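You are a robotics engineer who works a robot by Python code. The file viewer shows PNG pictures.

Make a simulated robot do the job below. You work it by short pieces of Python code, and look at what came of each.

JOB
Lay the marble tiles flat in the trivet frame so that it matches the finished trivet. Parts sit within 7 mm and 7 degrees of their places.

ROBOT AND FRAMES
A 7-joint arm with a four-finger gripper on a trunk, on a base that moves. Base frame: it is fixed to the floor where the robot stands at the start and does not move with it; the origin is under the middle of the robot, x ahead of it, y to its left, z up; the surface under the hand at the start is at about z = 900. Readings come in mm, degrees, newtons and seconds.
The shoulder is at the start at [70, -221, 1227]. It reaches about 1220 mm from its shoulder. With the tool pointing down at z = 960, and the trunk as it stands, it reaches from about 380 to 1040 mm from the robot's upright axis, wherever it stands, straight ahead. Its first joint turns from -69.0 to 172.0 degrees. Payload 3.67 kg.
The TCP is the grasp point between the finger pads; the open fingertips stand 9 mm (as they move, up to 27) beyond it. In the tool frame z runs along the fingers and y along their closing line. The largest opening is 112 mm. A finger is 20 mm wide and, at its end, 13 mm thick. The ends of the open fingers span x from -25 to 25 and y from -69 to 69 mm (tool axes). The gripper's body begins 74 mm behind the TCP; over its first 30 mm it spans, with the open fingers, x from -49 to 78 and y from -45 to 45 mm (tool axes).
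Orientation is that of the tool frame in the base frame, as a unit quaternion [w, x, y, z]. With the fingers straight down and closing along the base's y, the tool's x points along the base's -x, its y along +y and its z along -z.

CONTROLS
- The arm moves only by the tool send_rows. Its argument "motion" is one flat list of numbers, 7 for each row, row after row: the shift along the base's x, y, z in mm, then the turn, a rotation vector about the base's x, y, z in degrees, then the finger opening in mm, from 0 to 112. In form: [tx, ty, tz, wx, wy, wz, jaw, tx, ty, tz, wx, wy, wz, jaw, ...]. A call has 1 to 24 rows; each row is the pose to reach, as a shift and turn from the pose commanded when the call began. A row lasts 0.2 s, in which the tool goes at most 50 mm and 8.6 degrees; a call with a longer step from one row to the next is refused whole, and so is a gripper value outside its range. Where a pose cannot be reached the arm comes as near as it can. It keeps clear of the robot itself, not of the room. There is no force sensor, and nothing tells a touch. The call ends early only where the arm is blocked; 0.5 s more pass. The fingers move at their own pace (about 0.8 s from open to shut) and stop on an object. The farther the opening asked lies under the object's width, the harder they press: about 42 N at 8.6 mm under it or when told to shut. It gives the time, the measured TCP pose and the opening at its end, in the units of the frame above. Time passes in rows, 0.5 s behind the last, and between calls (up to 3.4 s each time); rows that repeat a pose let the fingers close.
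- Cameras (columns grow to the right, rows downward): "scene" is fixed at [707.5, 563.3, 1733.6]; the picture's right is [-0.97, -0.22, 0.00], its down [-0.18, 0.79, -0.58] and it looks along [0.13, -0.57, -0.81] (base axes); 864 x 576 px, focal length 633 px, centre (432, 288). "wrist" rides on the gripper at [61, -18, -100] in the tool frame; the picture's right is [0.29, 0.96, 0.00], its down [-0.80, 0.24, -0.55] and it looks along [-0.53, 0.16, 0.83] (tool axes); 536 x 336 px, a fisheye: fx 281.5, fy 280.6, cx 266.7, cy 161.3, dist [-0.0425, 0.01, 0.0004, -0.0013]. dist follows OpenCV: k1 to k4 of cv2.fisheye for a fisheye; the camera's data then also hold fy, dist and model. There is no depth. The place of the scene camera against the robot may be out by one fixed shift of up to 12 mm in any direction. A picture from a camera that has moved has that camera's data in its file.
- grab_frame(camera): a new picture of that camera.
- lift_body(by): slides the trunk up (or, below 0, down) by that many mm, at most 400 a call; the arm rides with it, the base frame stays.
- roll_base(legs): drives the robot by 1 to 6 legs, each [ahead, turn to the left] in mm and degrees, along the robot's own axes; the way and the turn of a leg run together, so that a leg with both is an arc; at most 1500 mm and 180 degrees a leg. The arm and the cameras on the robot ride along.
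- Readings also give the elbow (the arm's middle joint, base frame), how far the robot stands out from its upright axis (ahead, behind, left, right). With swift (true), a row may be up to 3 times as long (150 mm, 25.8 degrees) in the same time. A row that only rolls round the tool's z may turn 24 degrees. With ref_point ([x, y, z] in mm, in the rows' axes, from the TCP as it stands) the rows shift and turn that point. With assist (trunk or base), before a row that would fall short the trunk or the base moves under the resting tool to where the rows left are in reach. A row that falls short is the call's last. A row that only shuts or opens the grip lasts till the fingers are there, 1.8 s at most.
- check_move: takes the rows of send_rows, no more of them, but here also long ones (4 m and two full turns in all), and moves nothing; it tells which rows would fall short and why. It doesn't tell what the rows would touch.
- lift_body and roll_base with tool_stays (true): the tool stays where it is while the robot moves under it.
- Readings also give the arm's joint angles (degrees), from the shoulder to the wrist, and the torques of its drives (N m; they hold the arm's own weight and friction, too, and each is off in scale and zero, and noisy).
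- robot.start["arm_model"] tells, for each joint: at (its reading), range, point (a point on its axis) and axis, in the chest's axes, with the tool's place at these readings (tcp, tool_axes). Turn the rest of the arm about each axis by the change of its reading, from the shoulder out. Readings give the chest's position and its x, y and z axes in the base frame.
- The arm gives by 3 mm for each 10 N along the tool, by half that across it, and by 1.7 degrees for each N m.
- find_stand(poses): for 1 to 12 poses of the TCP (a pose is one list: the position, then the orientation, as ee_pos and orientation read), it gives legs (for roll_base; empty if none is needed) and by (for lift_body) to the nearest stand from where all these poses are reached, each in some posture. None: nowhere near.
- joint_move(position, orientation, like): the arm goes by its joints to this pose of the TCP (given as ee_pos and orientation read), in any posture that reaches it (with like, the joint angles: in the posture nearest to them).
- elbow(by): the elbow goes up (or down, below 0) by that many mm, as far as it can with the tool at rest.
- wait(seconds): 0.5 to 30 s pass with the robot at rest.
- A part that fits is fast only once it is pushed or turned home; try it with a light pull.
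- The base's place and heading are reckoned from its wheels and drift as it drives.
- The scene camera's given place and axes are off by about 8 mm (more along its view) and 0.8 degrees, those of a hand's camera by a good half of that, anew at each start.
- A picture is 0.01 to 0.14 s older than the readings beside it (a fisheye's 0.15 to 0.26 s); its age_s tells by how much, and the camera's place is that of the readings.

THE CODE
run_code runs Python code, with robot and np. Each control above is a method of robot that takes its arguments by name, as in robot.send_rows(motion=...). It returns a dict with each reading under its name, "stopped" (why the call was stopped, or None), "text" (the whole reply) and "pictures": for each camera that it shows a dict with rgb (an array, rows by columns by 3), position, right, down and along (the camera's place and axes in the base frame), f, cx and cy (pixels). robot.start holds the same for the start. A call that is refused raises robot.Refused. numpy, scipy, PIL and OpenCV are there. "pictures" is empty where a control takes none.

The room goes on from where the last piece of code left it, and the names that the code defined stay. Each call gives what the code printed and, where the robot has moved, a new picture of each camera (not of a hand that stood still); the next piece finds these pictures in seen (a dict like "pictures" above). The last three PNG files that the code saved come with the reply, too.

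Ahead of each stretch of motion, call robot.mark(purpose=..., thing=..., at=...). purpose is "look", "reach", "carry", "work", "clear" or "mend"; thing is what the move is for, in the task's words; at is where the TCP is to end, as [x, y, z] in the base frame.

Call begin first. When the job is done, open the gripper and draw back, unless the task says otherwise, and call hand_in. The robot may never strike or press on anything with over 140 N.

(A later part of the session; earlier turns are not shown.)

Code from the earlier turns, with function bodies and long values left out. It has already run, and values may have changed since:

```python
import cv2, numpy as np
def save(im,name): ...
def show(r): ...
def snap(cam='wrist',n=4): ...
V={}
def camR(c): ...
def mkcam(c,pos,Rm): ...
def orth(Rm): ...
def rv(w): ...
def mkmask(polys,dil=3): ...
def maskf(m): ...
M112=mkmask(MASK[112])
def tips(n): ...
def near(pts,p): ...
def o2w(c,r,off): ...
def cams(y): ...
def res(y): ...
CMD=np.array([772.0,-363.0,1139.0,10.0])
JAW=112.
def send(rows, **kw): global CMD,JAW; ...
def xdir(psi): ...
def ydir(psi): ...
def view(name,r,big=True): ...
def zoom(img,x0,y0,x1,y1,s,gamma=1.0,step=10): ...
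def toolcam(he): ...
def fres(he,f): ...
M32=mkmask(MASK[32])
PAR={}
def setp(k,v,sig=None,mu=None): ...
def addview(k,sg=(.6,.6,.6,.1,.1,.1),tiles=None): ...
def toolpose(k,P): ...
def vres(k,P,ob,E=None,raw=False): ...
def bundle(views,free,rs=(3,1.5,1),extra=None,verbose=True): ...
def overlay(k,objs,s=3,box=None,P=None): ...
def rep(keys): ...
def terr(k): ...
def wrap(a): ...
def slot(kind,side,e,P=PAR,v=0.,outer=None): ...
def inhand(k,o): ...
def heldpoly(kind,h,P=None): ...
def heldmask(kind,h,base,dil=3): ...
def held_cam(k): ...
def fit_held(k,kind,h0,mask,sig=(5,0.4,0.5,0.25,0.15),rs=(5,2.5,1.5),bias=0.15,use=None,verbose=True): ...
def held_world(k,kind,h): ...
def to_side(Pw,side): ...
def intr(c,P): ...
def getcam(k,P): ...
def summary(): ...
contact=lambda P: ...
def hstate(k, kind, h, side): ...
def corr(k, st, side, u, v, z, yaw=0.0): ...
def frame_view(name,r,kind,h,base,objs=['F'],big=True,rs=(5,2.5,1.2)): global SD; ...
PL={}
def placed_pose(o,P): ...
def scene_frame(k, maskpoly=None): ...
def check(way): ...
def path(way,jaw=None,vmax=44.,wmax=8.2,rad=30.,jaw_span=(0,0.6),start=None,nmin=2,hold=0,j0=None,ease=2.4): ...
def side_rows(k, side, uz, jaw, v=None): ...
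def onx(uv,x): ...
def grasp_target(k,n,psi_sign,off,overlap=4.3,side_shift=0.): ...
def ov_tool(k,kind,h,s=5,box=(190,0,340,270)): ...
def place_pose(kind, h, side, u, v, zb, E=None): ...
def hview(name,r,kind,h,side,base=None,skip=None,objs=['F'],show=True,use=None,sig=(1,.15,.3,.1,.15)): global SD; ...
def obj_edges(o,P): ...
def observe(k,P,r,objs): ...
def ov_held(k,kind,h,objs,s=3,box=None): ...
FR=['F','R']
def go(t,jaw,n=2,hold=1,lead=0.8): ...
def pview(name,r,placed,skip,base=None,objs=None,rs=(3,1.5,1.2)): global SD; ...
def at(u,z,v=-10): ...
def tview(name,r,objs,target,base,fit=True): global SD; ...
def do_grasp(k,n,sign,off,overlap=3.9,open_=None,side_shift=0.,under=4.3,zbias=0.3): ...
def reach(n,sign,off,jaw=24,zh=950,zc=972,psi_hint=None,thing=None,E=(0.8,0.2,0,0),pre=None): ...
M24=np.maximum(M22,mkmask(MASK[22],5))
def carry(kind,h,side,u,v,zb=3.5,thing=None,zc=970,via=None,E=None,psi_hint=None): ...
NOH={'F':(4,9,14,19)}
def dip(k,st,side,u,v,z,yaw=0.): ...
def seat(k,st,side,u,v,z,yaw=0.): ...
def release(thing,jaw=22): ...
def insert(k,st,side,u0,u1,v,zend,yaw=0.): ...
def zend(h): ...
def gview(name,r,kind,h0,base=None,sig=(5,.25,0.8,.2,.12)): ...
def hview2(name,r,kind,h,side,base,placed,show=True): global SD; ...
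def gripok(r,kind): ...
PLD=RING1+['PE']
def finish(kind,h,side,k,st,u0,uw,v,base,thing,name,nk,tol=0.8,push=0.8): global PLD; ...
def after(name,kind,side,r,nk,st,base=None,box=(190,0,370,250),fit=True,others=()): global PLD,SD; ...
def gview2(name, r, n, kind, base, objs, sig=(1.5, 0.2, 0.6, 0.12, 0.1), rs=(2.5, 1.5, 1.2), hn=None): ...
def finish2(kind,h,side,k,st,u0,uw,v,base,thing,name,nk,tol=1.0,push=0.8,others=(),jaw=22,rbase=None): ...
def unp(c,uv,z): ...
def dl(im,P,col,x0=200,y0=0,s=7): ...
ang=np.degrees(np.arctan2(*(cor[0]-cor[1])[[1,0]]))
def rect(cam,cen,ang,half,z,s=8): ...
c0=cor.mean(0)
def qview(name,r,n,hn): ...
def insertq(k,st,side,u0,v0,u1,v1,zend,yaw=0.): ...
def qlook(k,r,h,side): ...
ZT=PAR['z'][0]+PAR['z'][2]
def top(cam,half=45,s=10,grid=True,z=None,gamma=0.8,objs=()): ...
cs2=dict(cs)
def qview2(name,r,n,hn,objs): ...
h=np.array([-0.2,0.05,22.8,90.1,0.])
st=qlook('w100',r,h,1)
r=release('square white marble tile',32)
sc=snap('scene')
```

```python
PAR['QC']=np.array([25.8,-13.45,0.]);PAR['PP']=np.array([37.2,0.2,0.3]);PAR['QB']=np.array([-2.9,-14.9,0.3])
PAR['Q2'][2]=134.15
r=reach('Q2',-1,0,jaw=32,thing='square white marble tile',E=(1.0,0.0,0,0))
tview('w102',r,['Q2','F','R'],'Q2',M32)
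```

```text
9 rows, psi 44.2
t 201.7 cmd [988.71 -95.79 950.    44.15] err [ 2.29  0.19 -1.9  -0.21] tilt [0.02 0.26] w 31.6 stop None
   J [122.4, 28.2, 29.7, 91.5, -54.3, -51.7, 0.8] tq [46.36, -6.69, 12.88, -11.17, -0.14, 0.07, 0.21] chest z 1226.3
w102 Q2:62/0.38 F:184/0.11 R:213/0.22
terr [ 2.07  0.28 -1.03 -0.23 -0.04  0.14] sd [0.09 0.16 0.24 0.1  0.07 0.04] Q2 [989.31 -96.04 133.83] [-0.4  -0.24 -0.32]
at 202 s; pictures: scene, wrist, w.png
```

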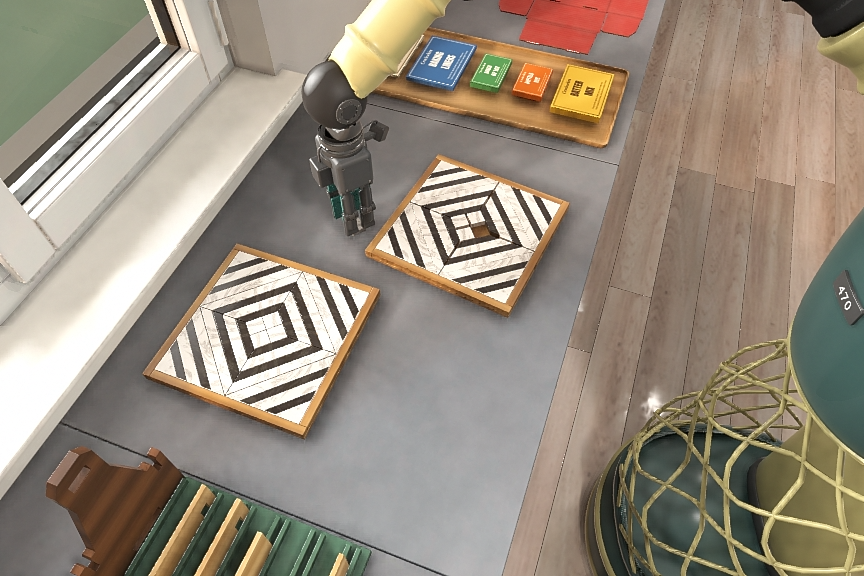

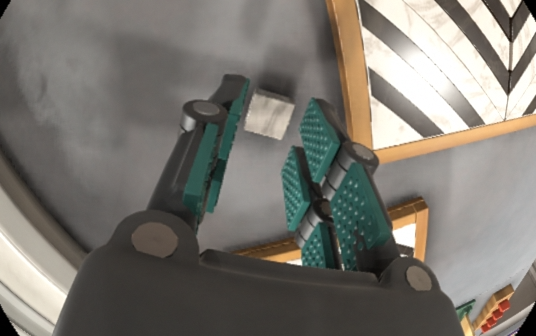

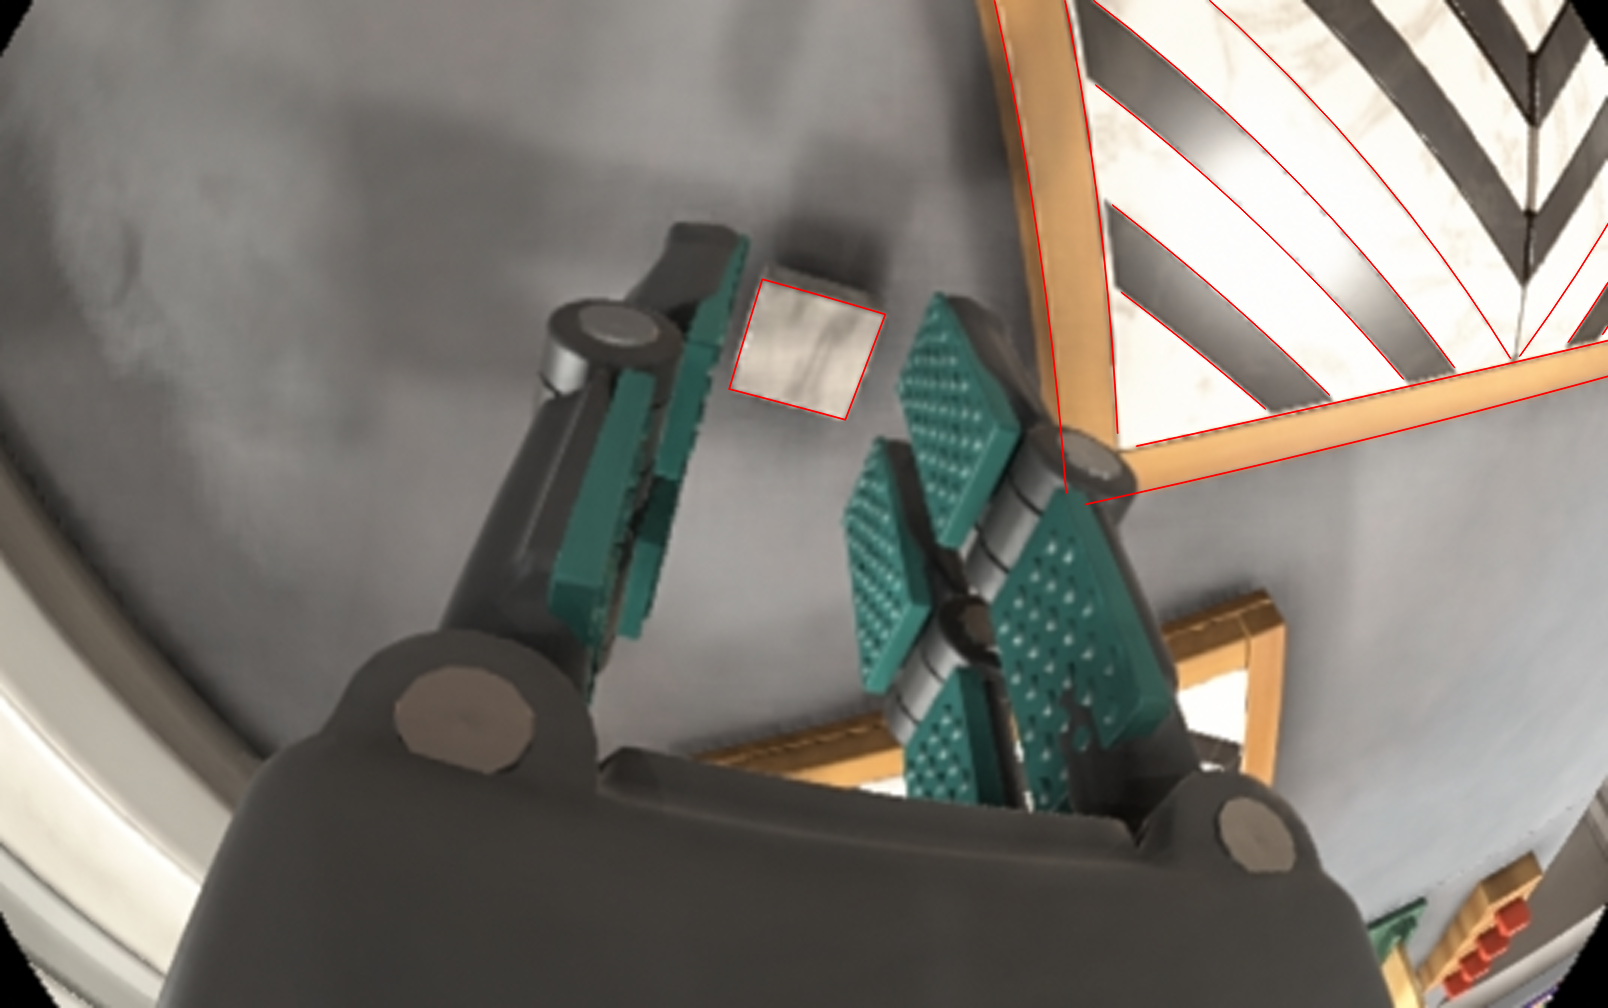

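```python
r=do_grasp('w102','Q2',-1,0.3,overlap=3.5,zbias=0.0,side_shift=-0.5)
h=qview2('w103',r,'Q2',90,['F','R'])
```

```text
move [ -1.34  -1.09 -17.64  -0.09]
t 203.3 cmd [987.37 -96.89 932.36  44.06] err [ 0.33 -0.91 -0.16 -0.11] tilt [-0.09  0.21] w 24.2 stop None
   J [121.5, 28.0, 29.1, 91.7, -54.6, -50.2, 1.1] tq [47.41, -4.84, 11.72, -9.42, -0.23, 0.01, 0.11] chest z 1226.3
w103 F:204/0.14 R:216/0.27
terr [ 1.04  0.23 -0.47 -0.16 -0.09  0.08] sd [0.08 0.15 0.23] world [-1.08 -0.22 23.54] 90.07
held [-1.34  0.05 23.72 90.12 -0.03] +- [0.13 0.15 0.23 0.15 0.1 ] [([1.0, 0.0], 11, 0.23, 0.46), ([-1.0, -0.0], 10, 0.15, 0.12)]
True
at 203 s; pictures: scene, wrist, a.png
```

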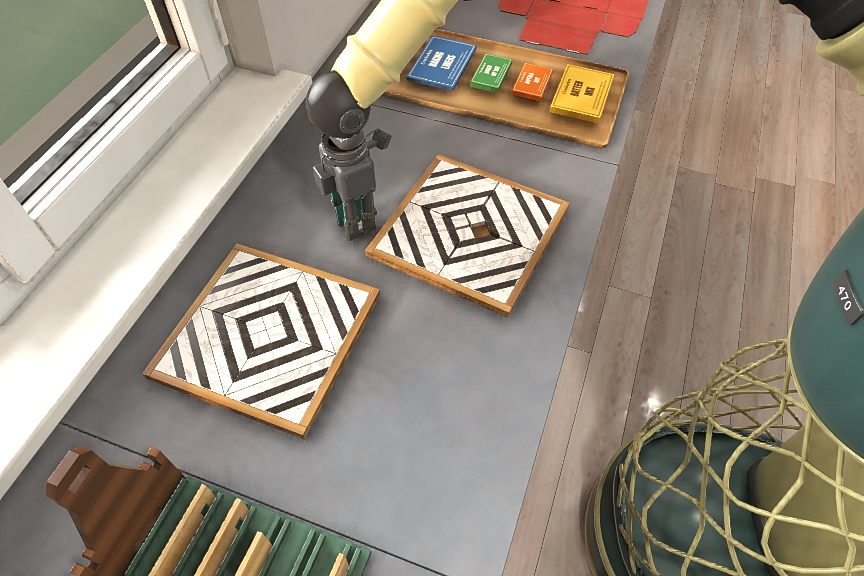

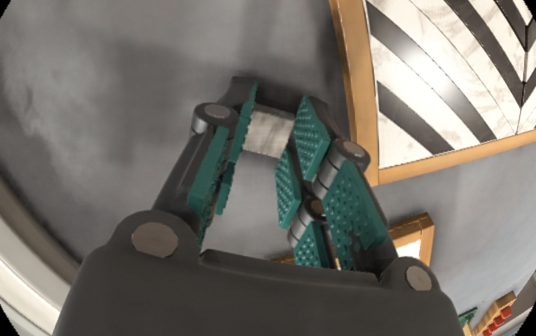

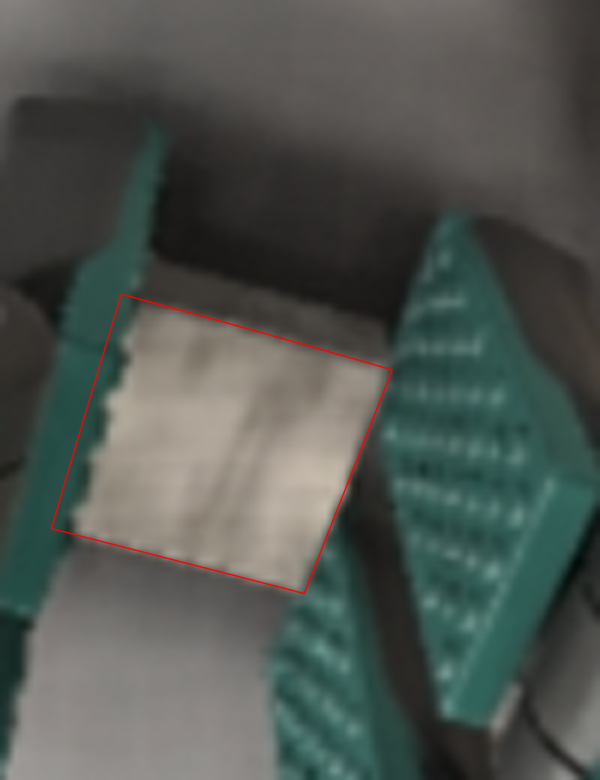

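```python
h=np.array([-1.25,0.05,23.7,90.1,0.])
r=carry('Q',h,1,24.3,13.1,thing='square white marble tile')
st=hview2('w104',r,'Q',h,1,M24,PLD)
save(top(getcam('w104',PAR),objs=['QA','QB','QC','PP','PM','PN','PO']),'a.png')
```

```text
9 rows to [ 783.  -127.2  952.5   29.9]
t 205.4 cmd [ 783.   -127.24  952.54   29.88] err [-0.1  -0.86 -1.04  0.25] tilt [-0.22 -0.06] w 24.2 stop None
   J [138.9, 28.7, 16.0, 123.1, -63.2, -36.3, 31.5] tq [36.32, -8.99, 8.59, -6.35, -0.44, 0.11, 0.21] chest z 1225.8
w104 F:404/0.13 R:506/0.19
terr [ 0.92 -0.88 -1.08  0.16 -0.26  0.15] sd [0.08 0.08 0.03] state u,v,yaw,z,dz [23.29 13.75  0.16  1.52  0.17]
at 205 s; pictures: scene, wrist, w.png, a.png
```

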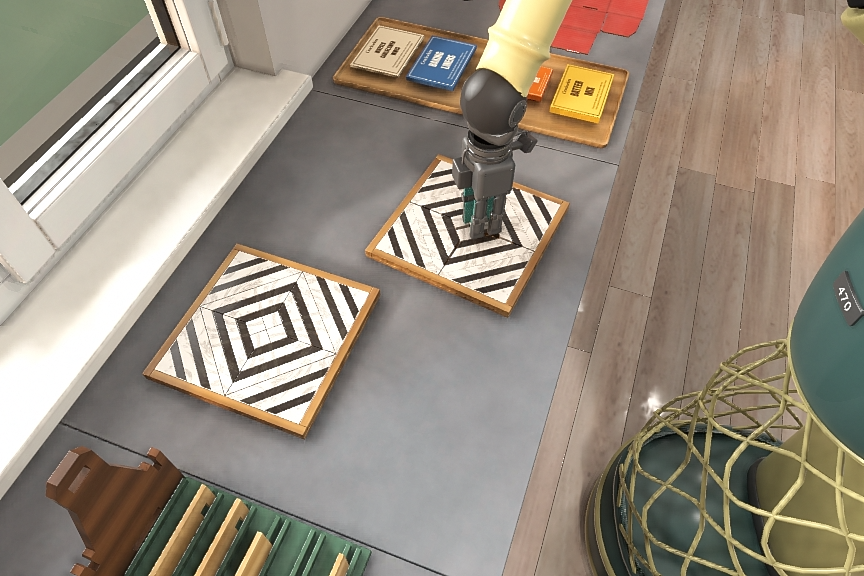

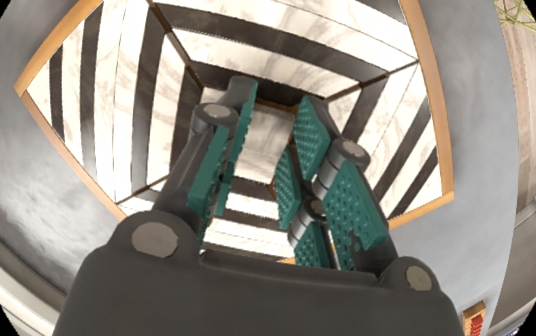

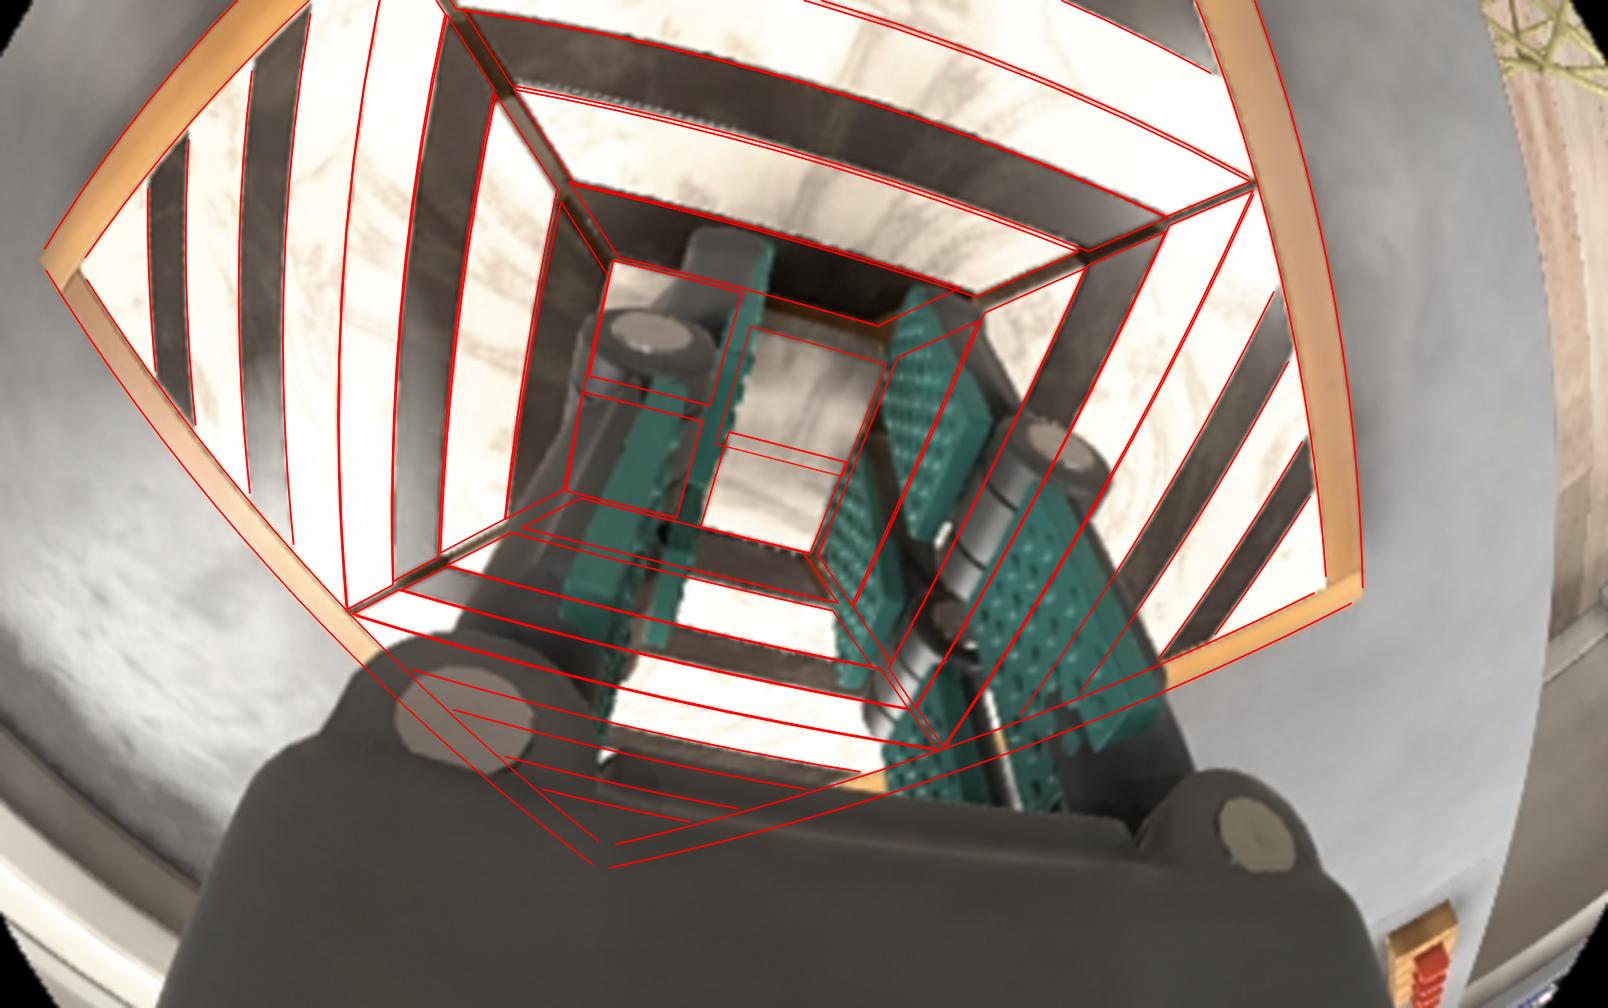

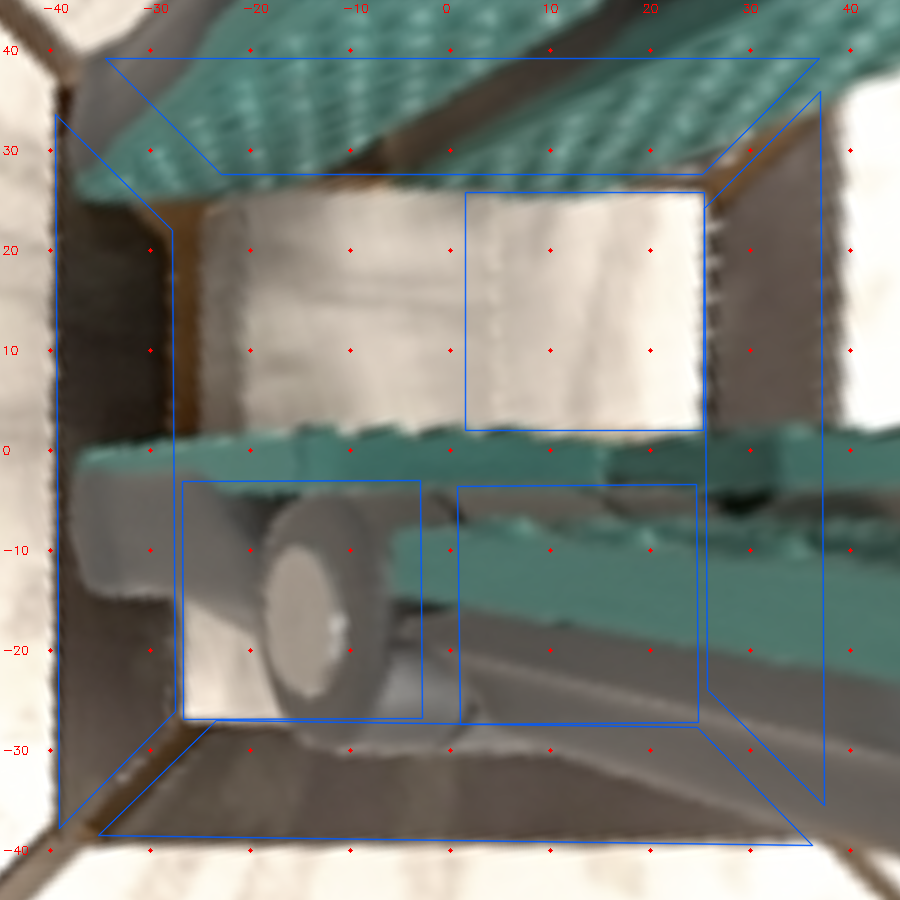

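```python
a=corr('w104',st,1,24.3,13.4,0.2);b=corr('w104',st,1,24.5,13.3,-2.6);c=corr('w104',st,1,24.8,13.3,-4.4)
r=send([list(a)+[JAW],list(b)+[JAW],list(c)+[JAW],list(c)+[JAW]])
st=qlook('w105',r,h,1)
```

```text
t 206.5 cmd [ 782.61 -125.72  946.62   29.72] err [ 0.49 -1.28 -0.12 -0.18] tilt [-0.17  0.19] w 24.2 stop None
   J [138.4, 28.2, 15.8, 123.0, -63.4, -35.4, 32.3] tq [36.23, -8.09, 9.55, -6.93, -0.37, 0.06, 0.11] chest z 1225.8
w105 F:383/0.14 R:511/0.17
terr [ 2.04 -1.26 -0.41 -0.15 -0.22  0.18] sd [0.07 0.07 0.03] state u,v,yaw,z,dz [23.91 12.43 -0.31 -3.73  0.15]
at 207 s; pictures: scene, wrist, b.png
```

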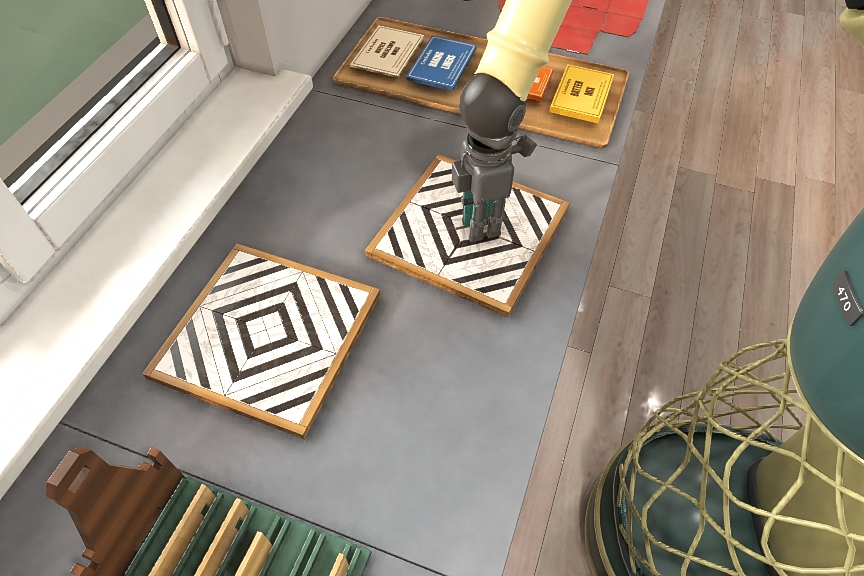

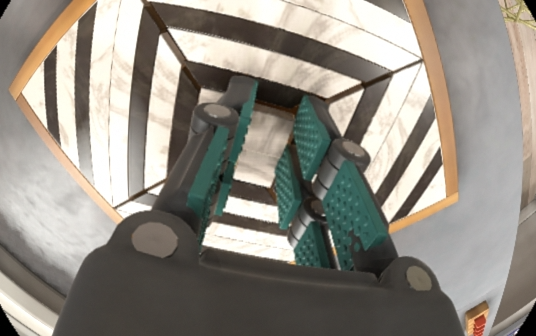

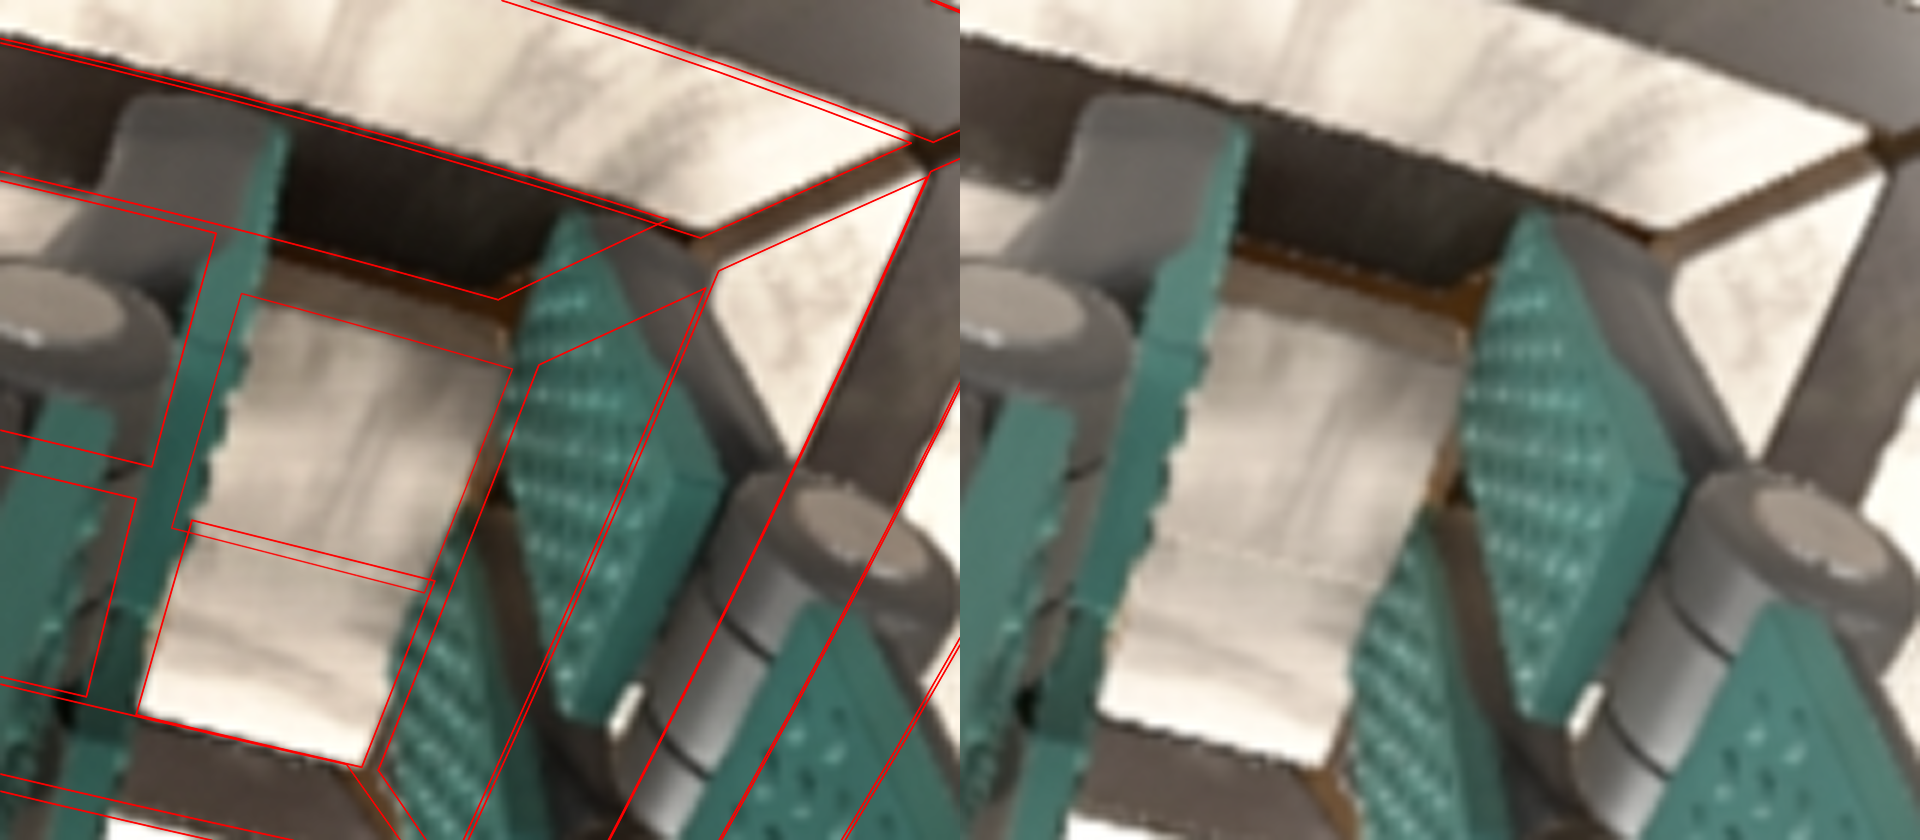

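```python
r=release('square white marble tile',32)
after('QD','Q',1,r,'w106',st,base=M32,others=['QA','QB','QC','PP','PM','PO','PN'],box=(190,40,380,220))
```

```text
t 207.3 cmd [ 782.61 -125.72  946.62   29.72] err [ 0.79 -1.58 -0.42 -0.18] tilt [-0.17  0.19] w 31.5 stop None
   J [138.3, 28.2, 15.8, 123.0, -63.4, -35.4, 32.2] tq [35.5, -8.41, 8.4, -6.75, -0.36, 0.17, 0.32] chest z 1225.8
at 207 s; pictures: scene, wrist, a.png
```

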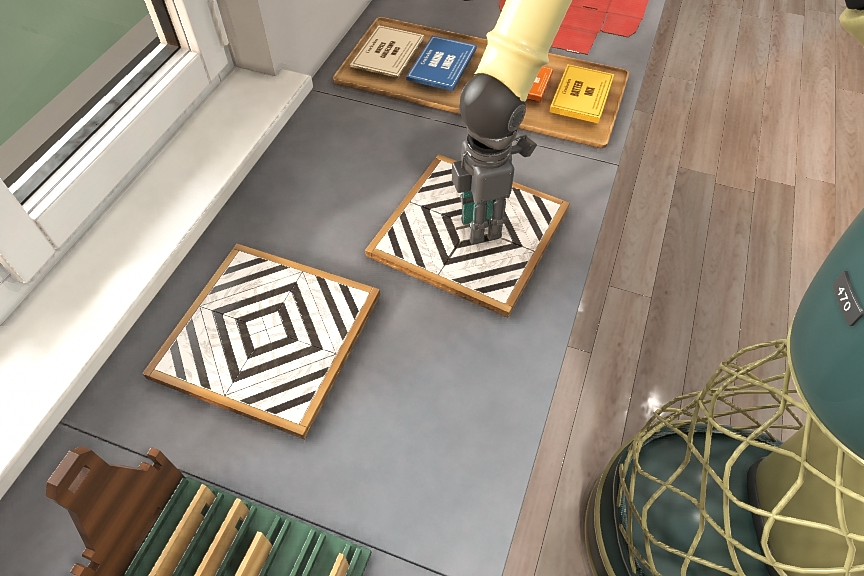

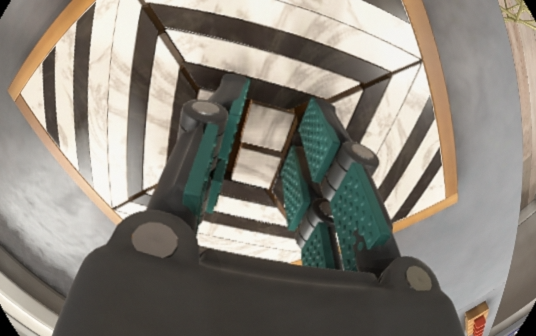

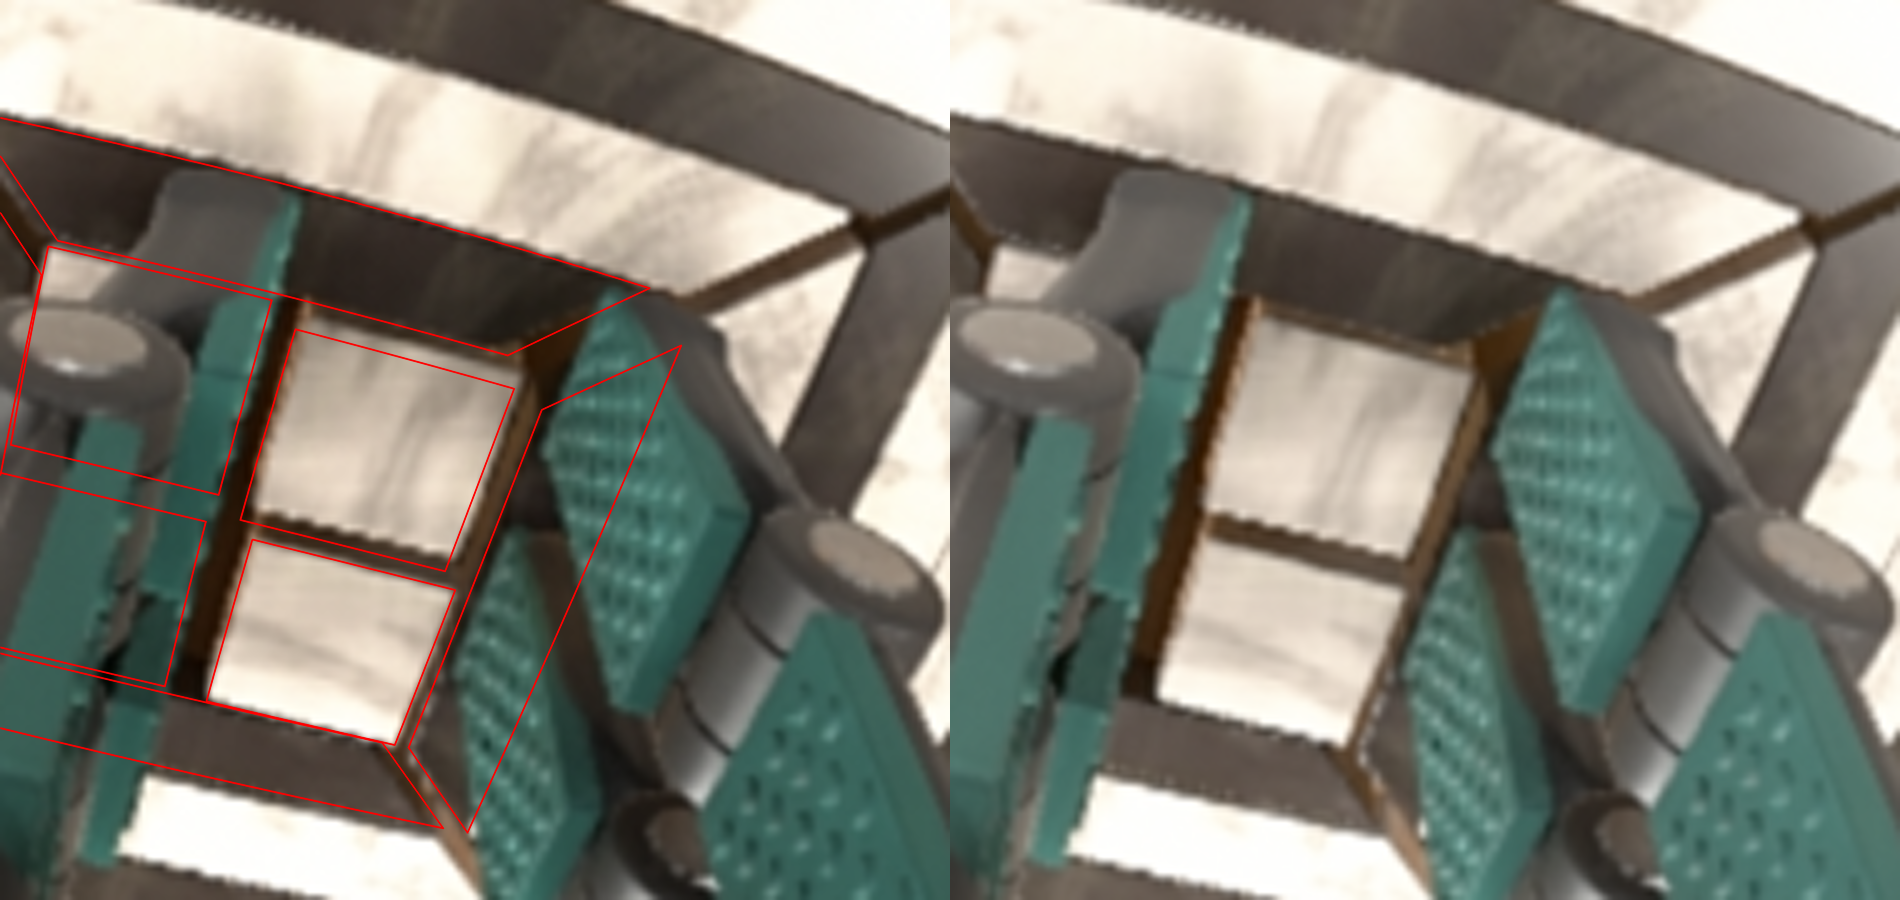

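```python
way=[[CMD[0],CMD[1],990,CMD[3]],[725,-190,1090,CMD[3]]]
ck=check(way);print(ck);assert 'every' in ck
robot.mark(purpose='clear',thing='trivet',at=[725,-190,1090])
r=send(path(way,jaw=112,jaw_span=(0.25,0.85),hold=1))
view('w107',r,False);V['w107']['mask']=M112;V['w107']['skip']=dict(NOH);addview('w107',(1.5,1.5,1.5,.12,.12,.2))
SD=bundle({'w107':FR},['vw107','bw107'],rs=(5,2.5,1.2));print(terr('w107'))
sc=snap('scene',n=12);cs2['rgb']=sc['rgb']
A=rect(cs2,PAR['fp'],PAR['fp'][2],100,ZT,4.5);B=rect(cs2,c0,ang+45,100,ZT,4.5)
save(np.hstack([A,B]),'a.png')
save(top(getcam('w107',PAR),half=90,s=7,objs=PLD,gamma=1.0),'b.png')
```

```text
every row is in reach
t 209.3 cmd [ 725.   -190.   1090.     29.72] err [ 2.2   0.1   0.3  -0.06] tilt [0. 0.] w 112.0 stop None
   J [160.4, 38.6, 11.9, 130.7, -56.8, -50.4, 23.8] tq [24.76, -17.25, 11.49, -9.7, -0.18, -0.07, 0.19] chest z 1226.7
w107 F:486/0.14 R:471/0.20
[ 1.45355858  0.05524896  0.24010264 -0.0378821  -0.0101637   0.12374692]
at 209 s; pictures: scene, wrist, a.png, b.png
```

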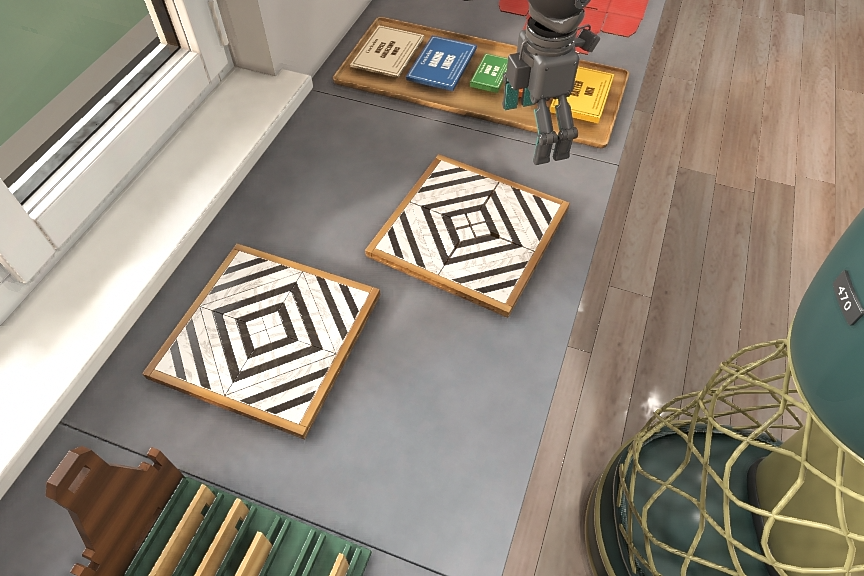

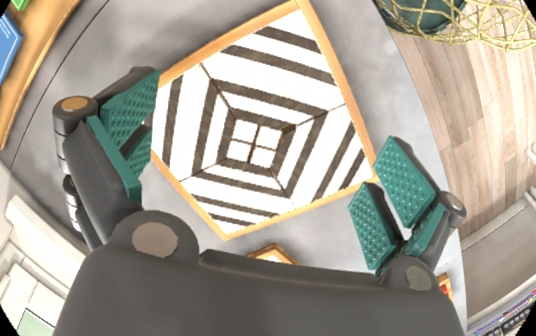

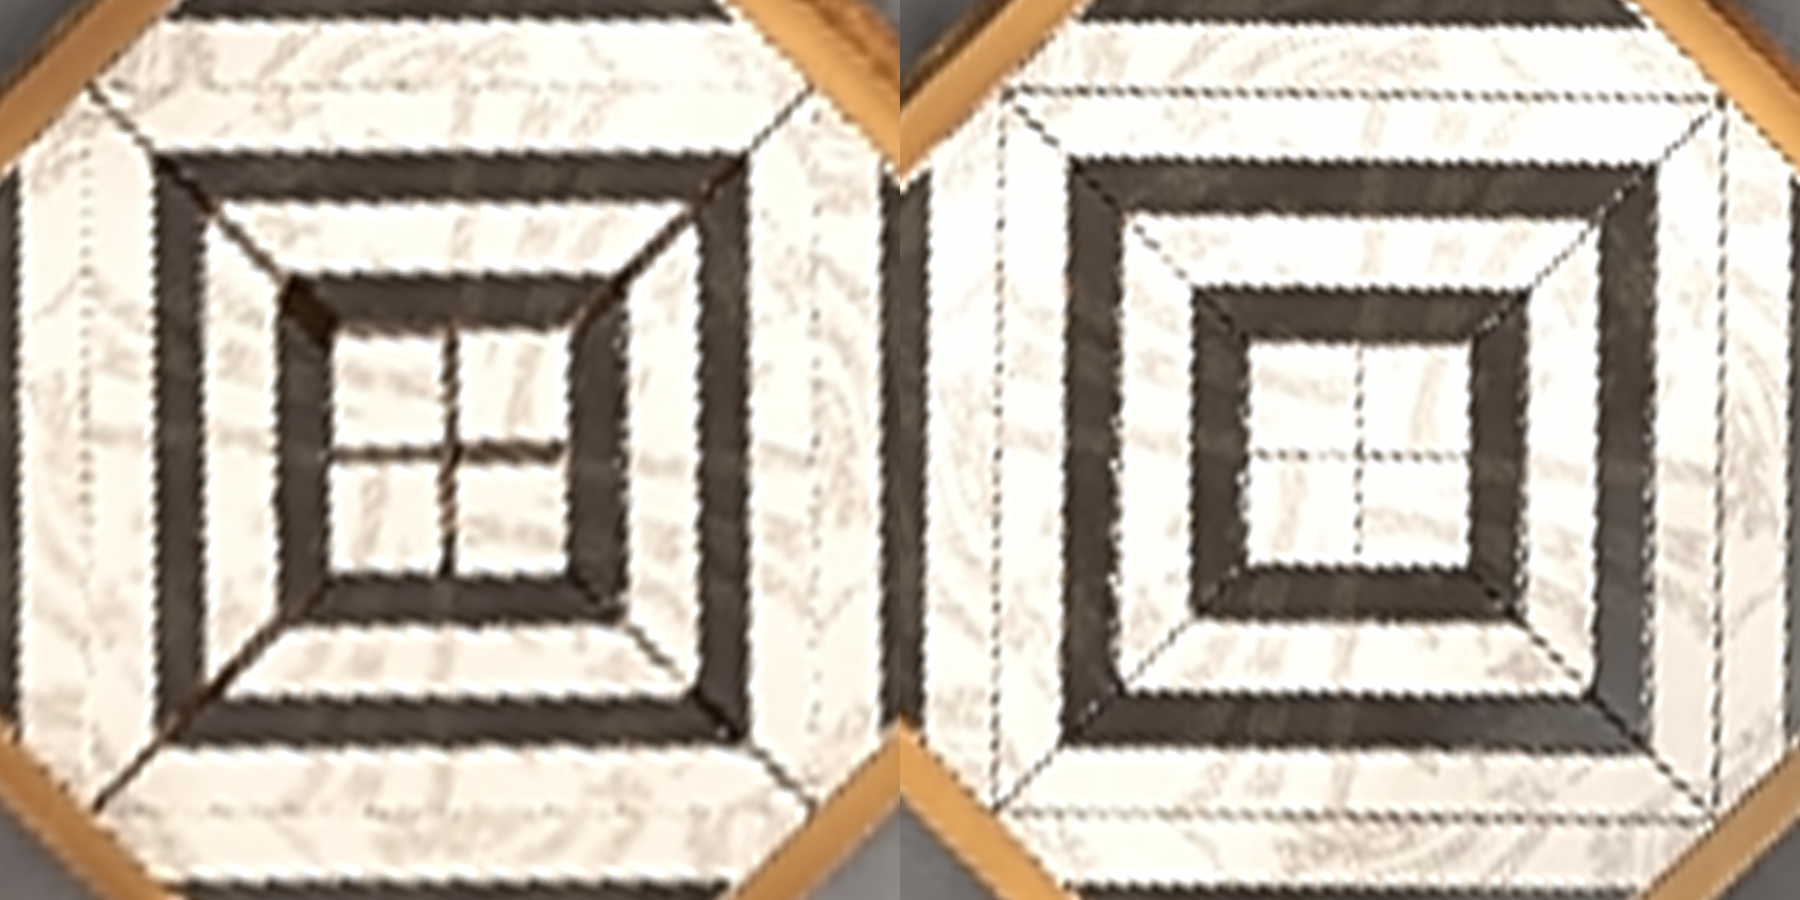

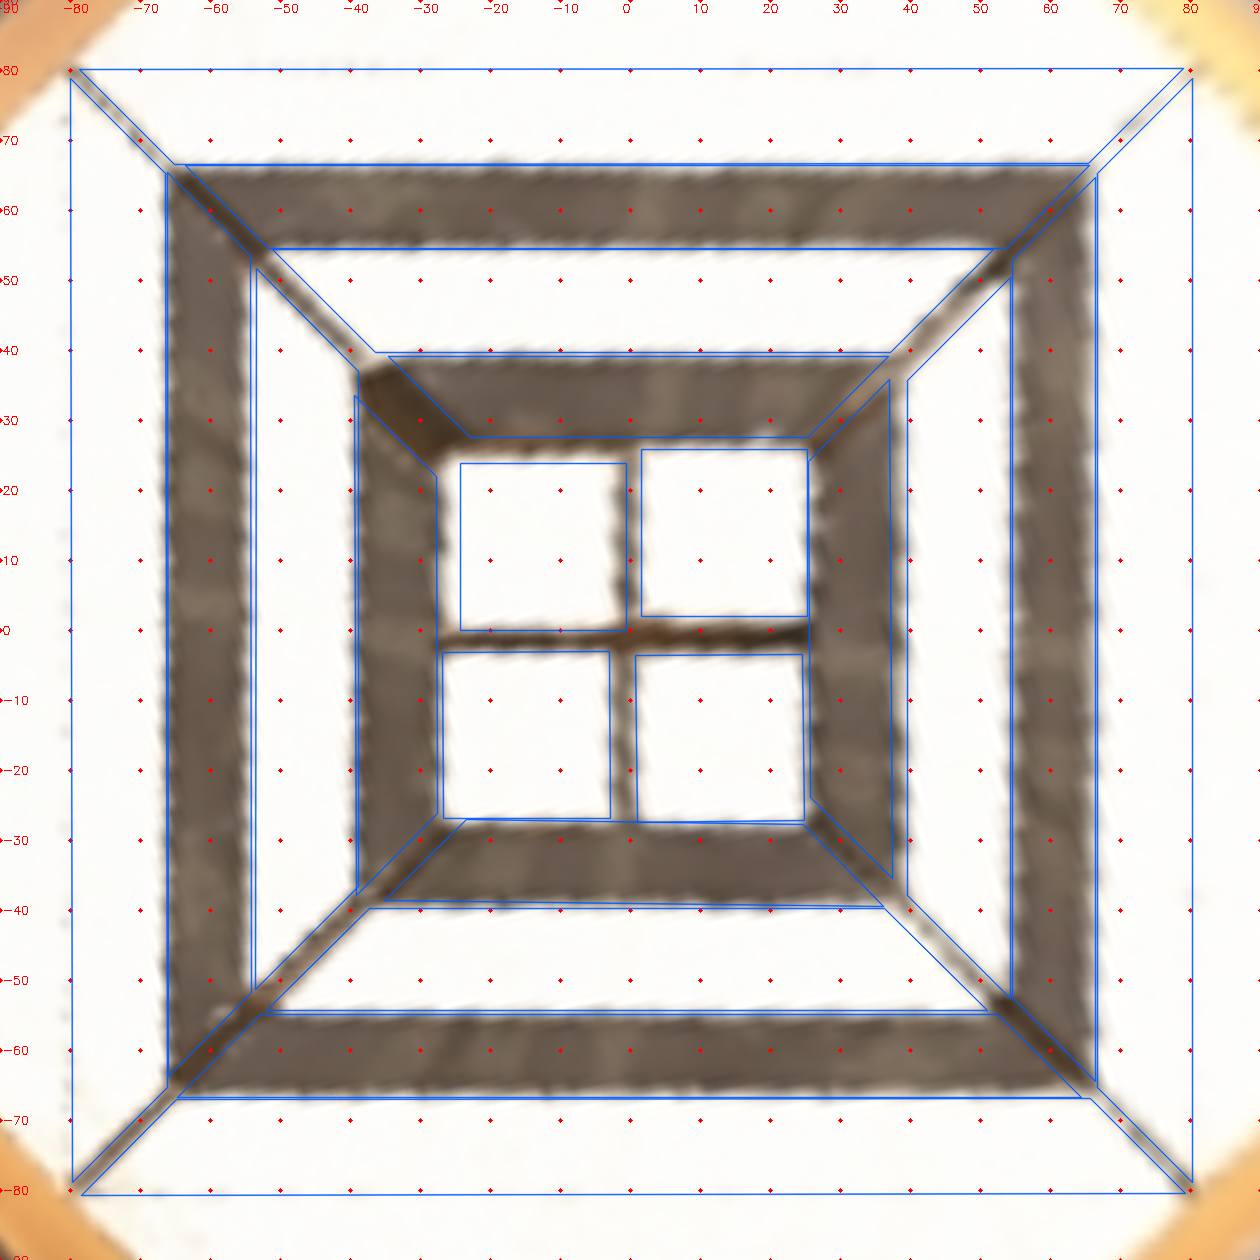

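```python
s0=robot.start['pictures']['scene']['rgb'].astype(np.float32);s1=sc['rgb']
d=np.abs(cv2.GaussianBlur(s0,(0,0),1)-cv2.GaussianBlur(s1,(0,0),1)).mean(2)
save(np.hstack([s0,np.dstack([np.clip(d*4,0,255)]*3)]),'a.png')
nom={'LW':79.6,'LB':65.3,'MW':52.8,'SB':37.1}
PAR['QD']=np.array([25.0,13.9,0.])
for o in PLD:
    k,s=PL[o];u,v,a=PAR[o][:3]
    e=np.hypot(u-nom[k],v) if k!='Q' else np.hypot(abs(u-11.93)-12.2,abs(v)-12.2)
    print(o,k,s,'off %.1f mm, %.1f deg'%(e,abs(a)))
```

```text
PA LW -1 off 1.0 mm, 0.1 deg
PB LW 0 off 0.7 mm, 0.0 deg
PC LW 1 off 0.7 mm, 0.0 deg
PD LW 2 off 0.2 mm, 0.1 deg
PE LB 0 off 1.1 mm, 0.0 deg
PF LB -1 off 1.4 mm, 0.0 deg
PG LB 1 off 1.5 mm, 0.0 deg
PH MW 1 off 1.6 mm, 0.0 deg
PI LB 2 off 1.2 mm, 0.1 deg
PJ MW 2 off 0.7 mm, 0.0 deg
PK MW -1 off 1.6 mm, 0.0 deg
PL_ MW 0 off 1.9 mm, 0.0 deg
PM SB -1 off 2.0 mm, 0.8 deg
PN SB 1 off 2.4 mm, 0.0 deg
PO SB 2 off 3.0 mm, 0.3 deg
PP SB 0 off 0.2 mm, 0.3 deg
QA Q 0 off 3.2 mm, 0.5 deg
QB Q 0 off 3.8 mm, 0.3 deg
QC Q 1 off 2.1 mm, 0.0 deg
QD Q 1 off 1.9 mm, 0.0 deg
at 209 s; pictures: a.png
```

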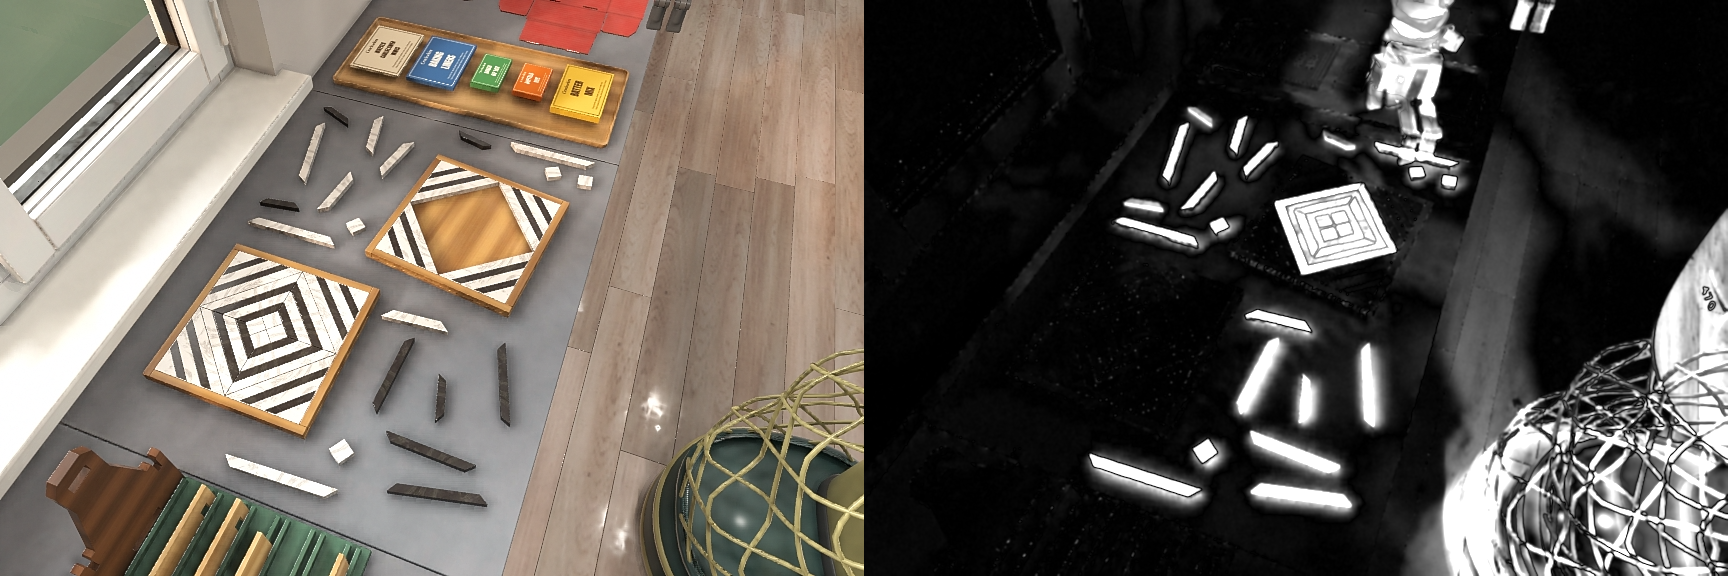

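Request:
hand_in()

```text
Handed in.
```

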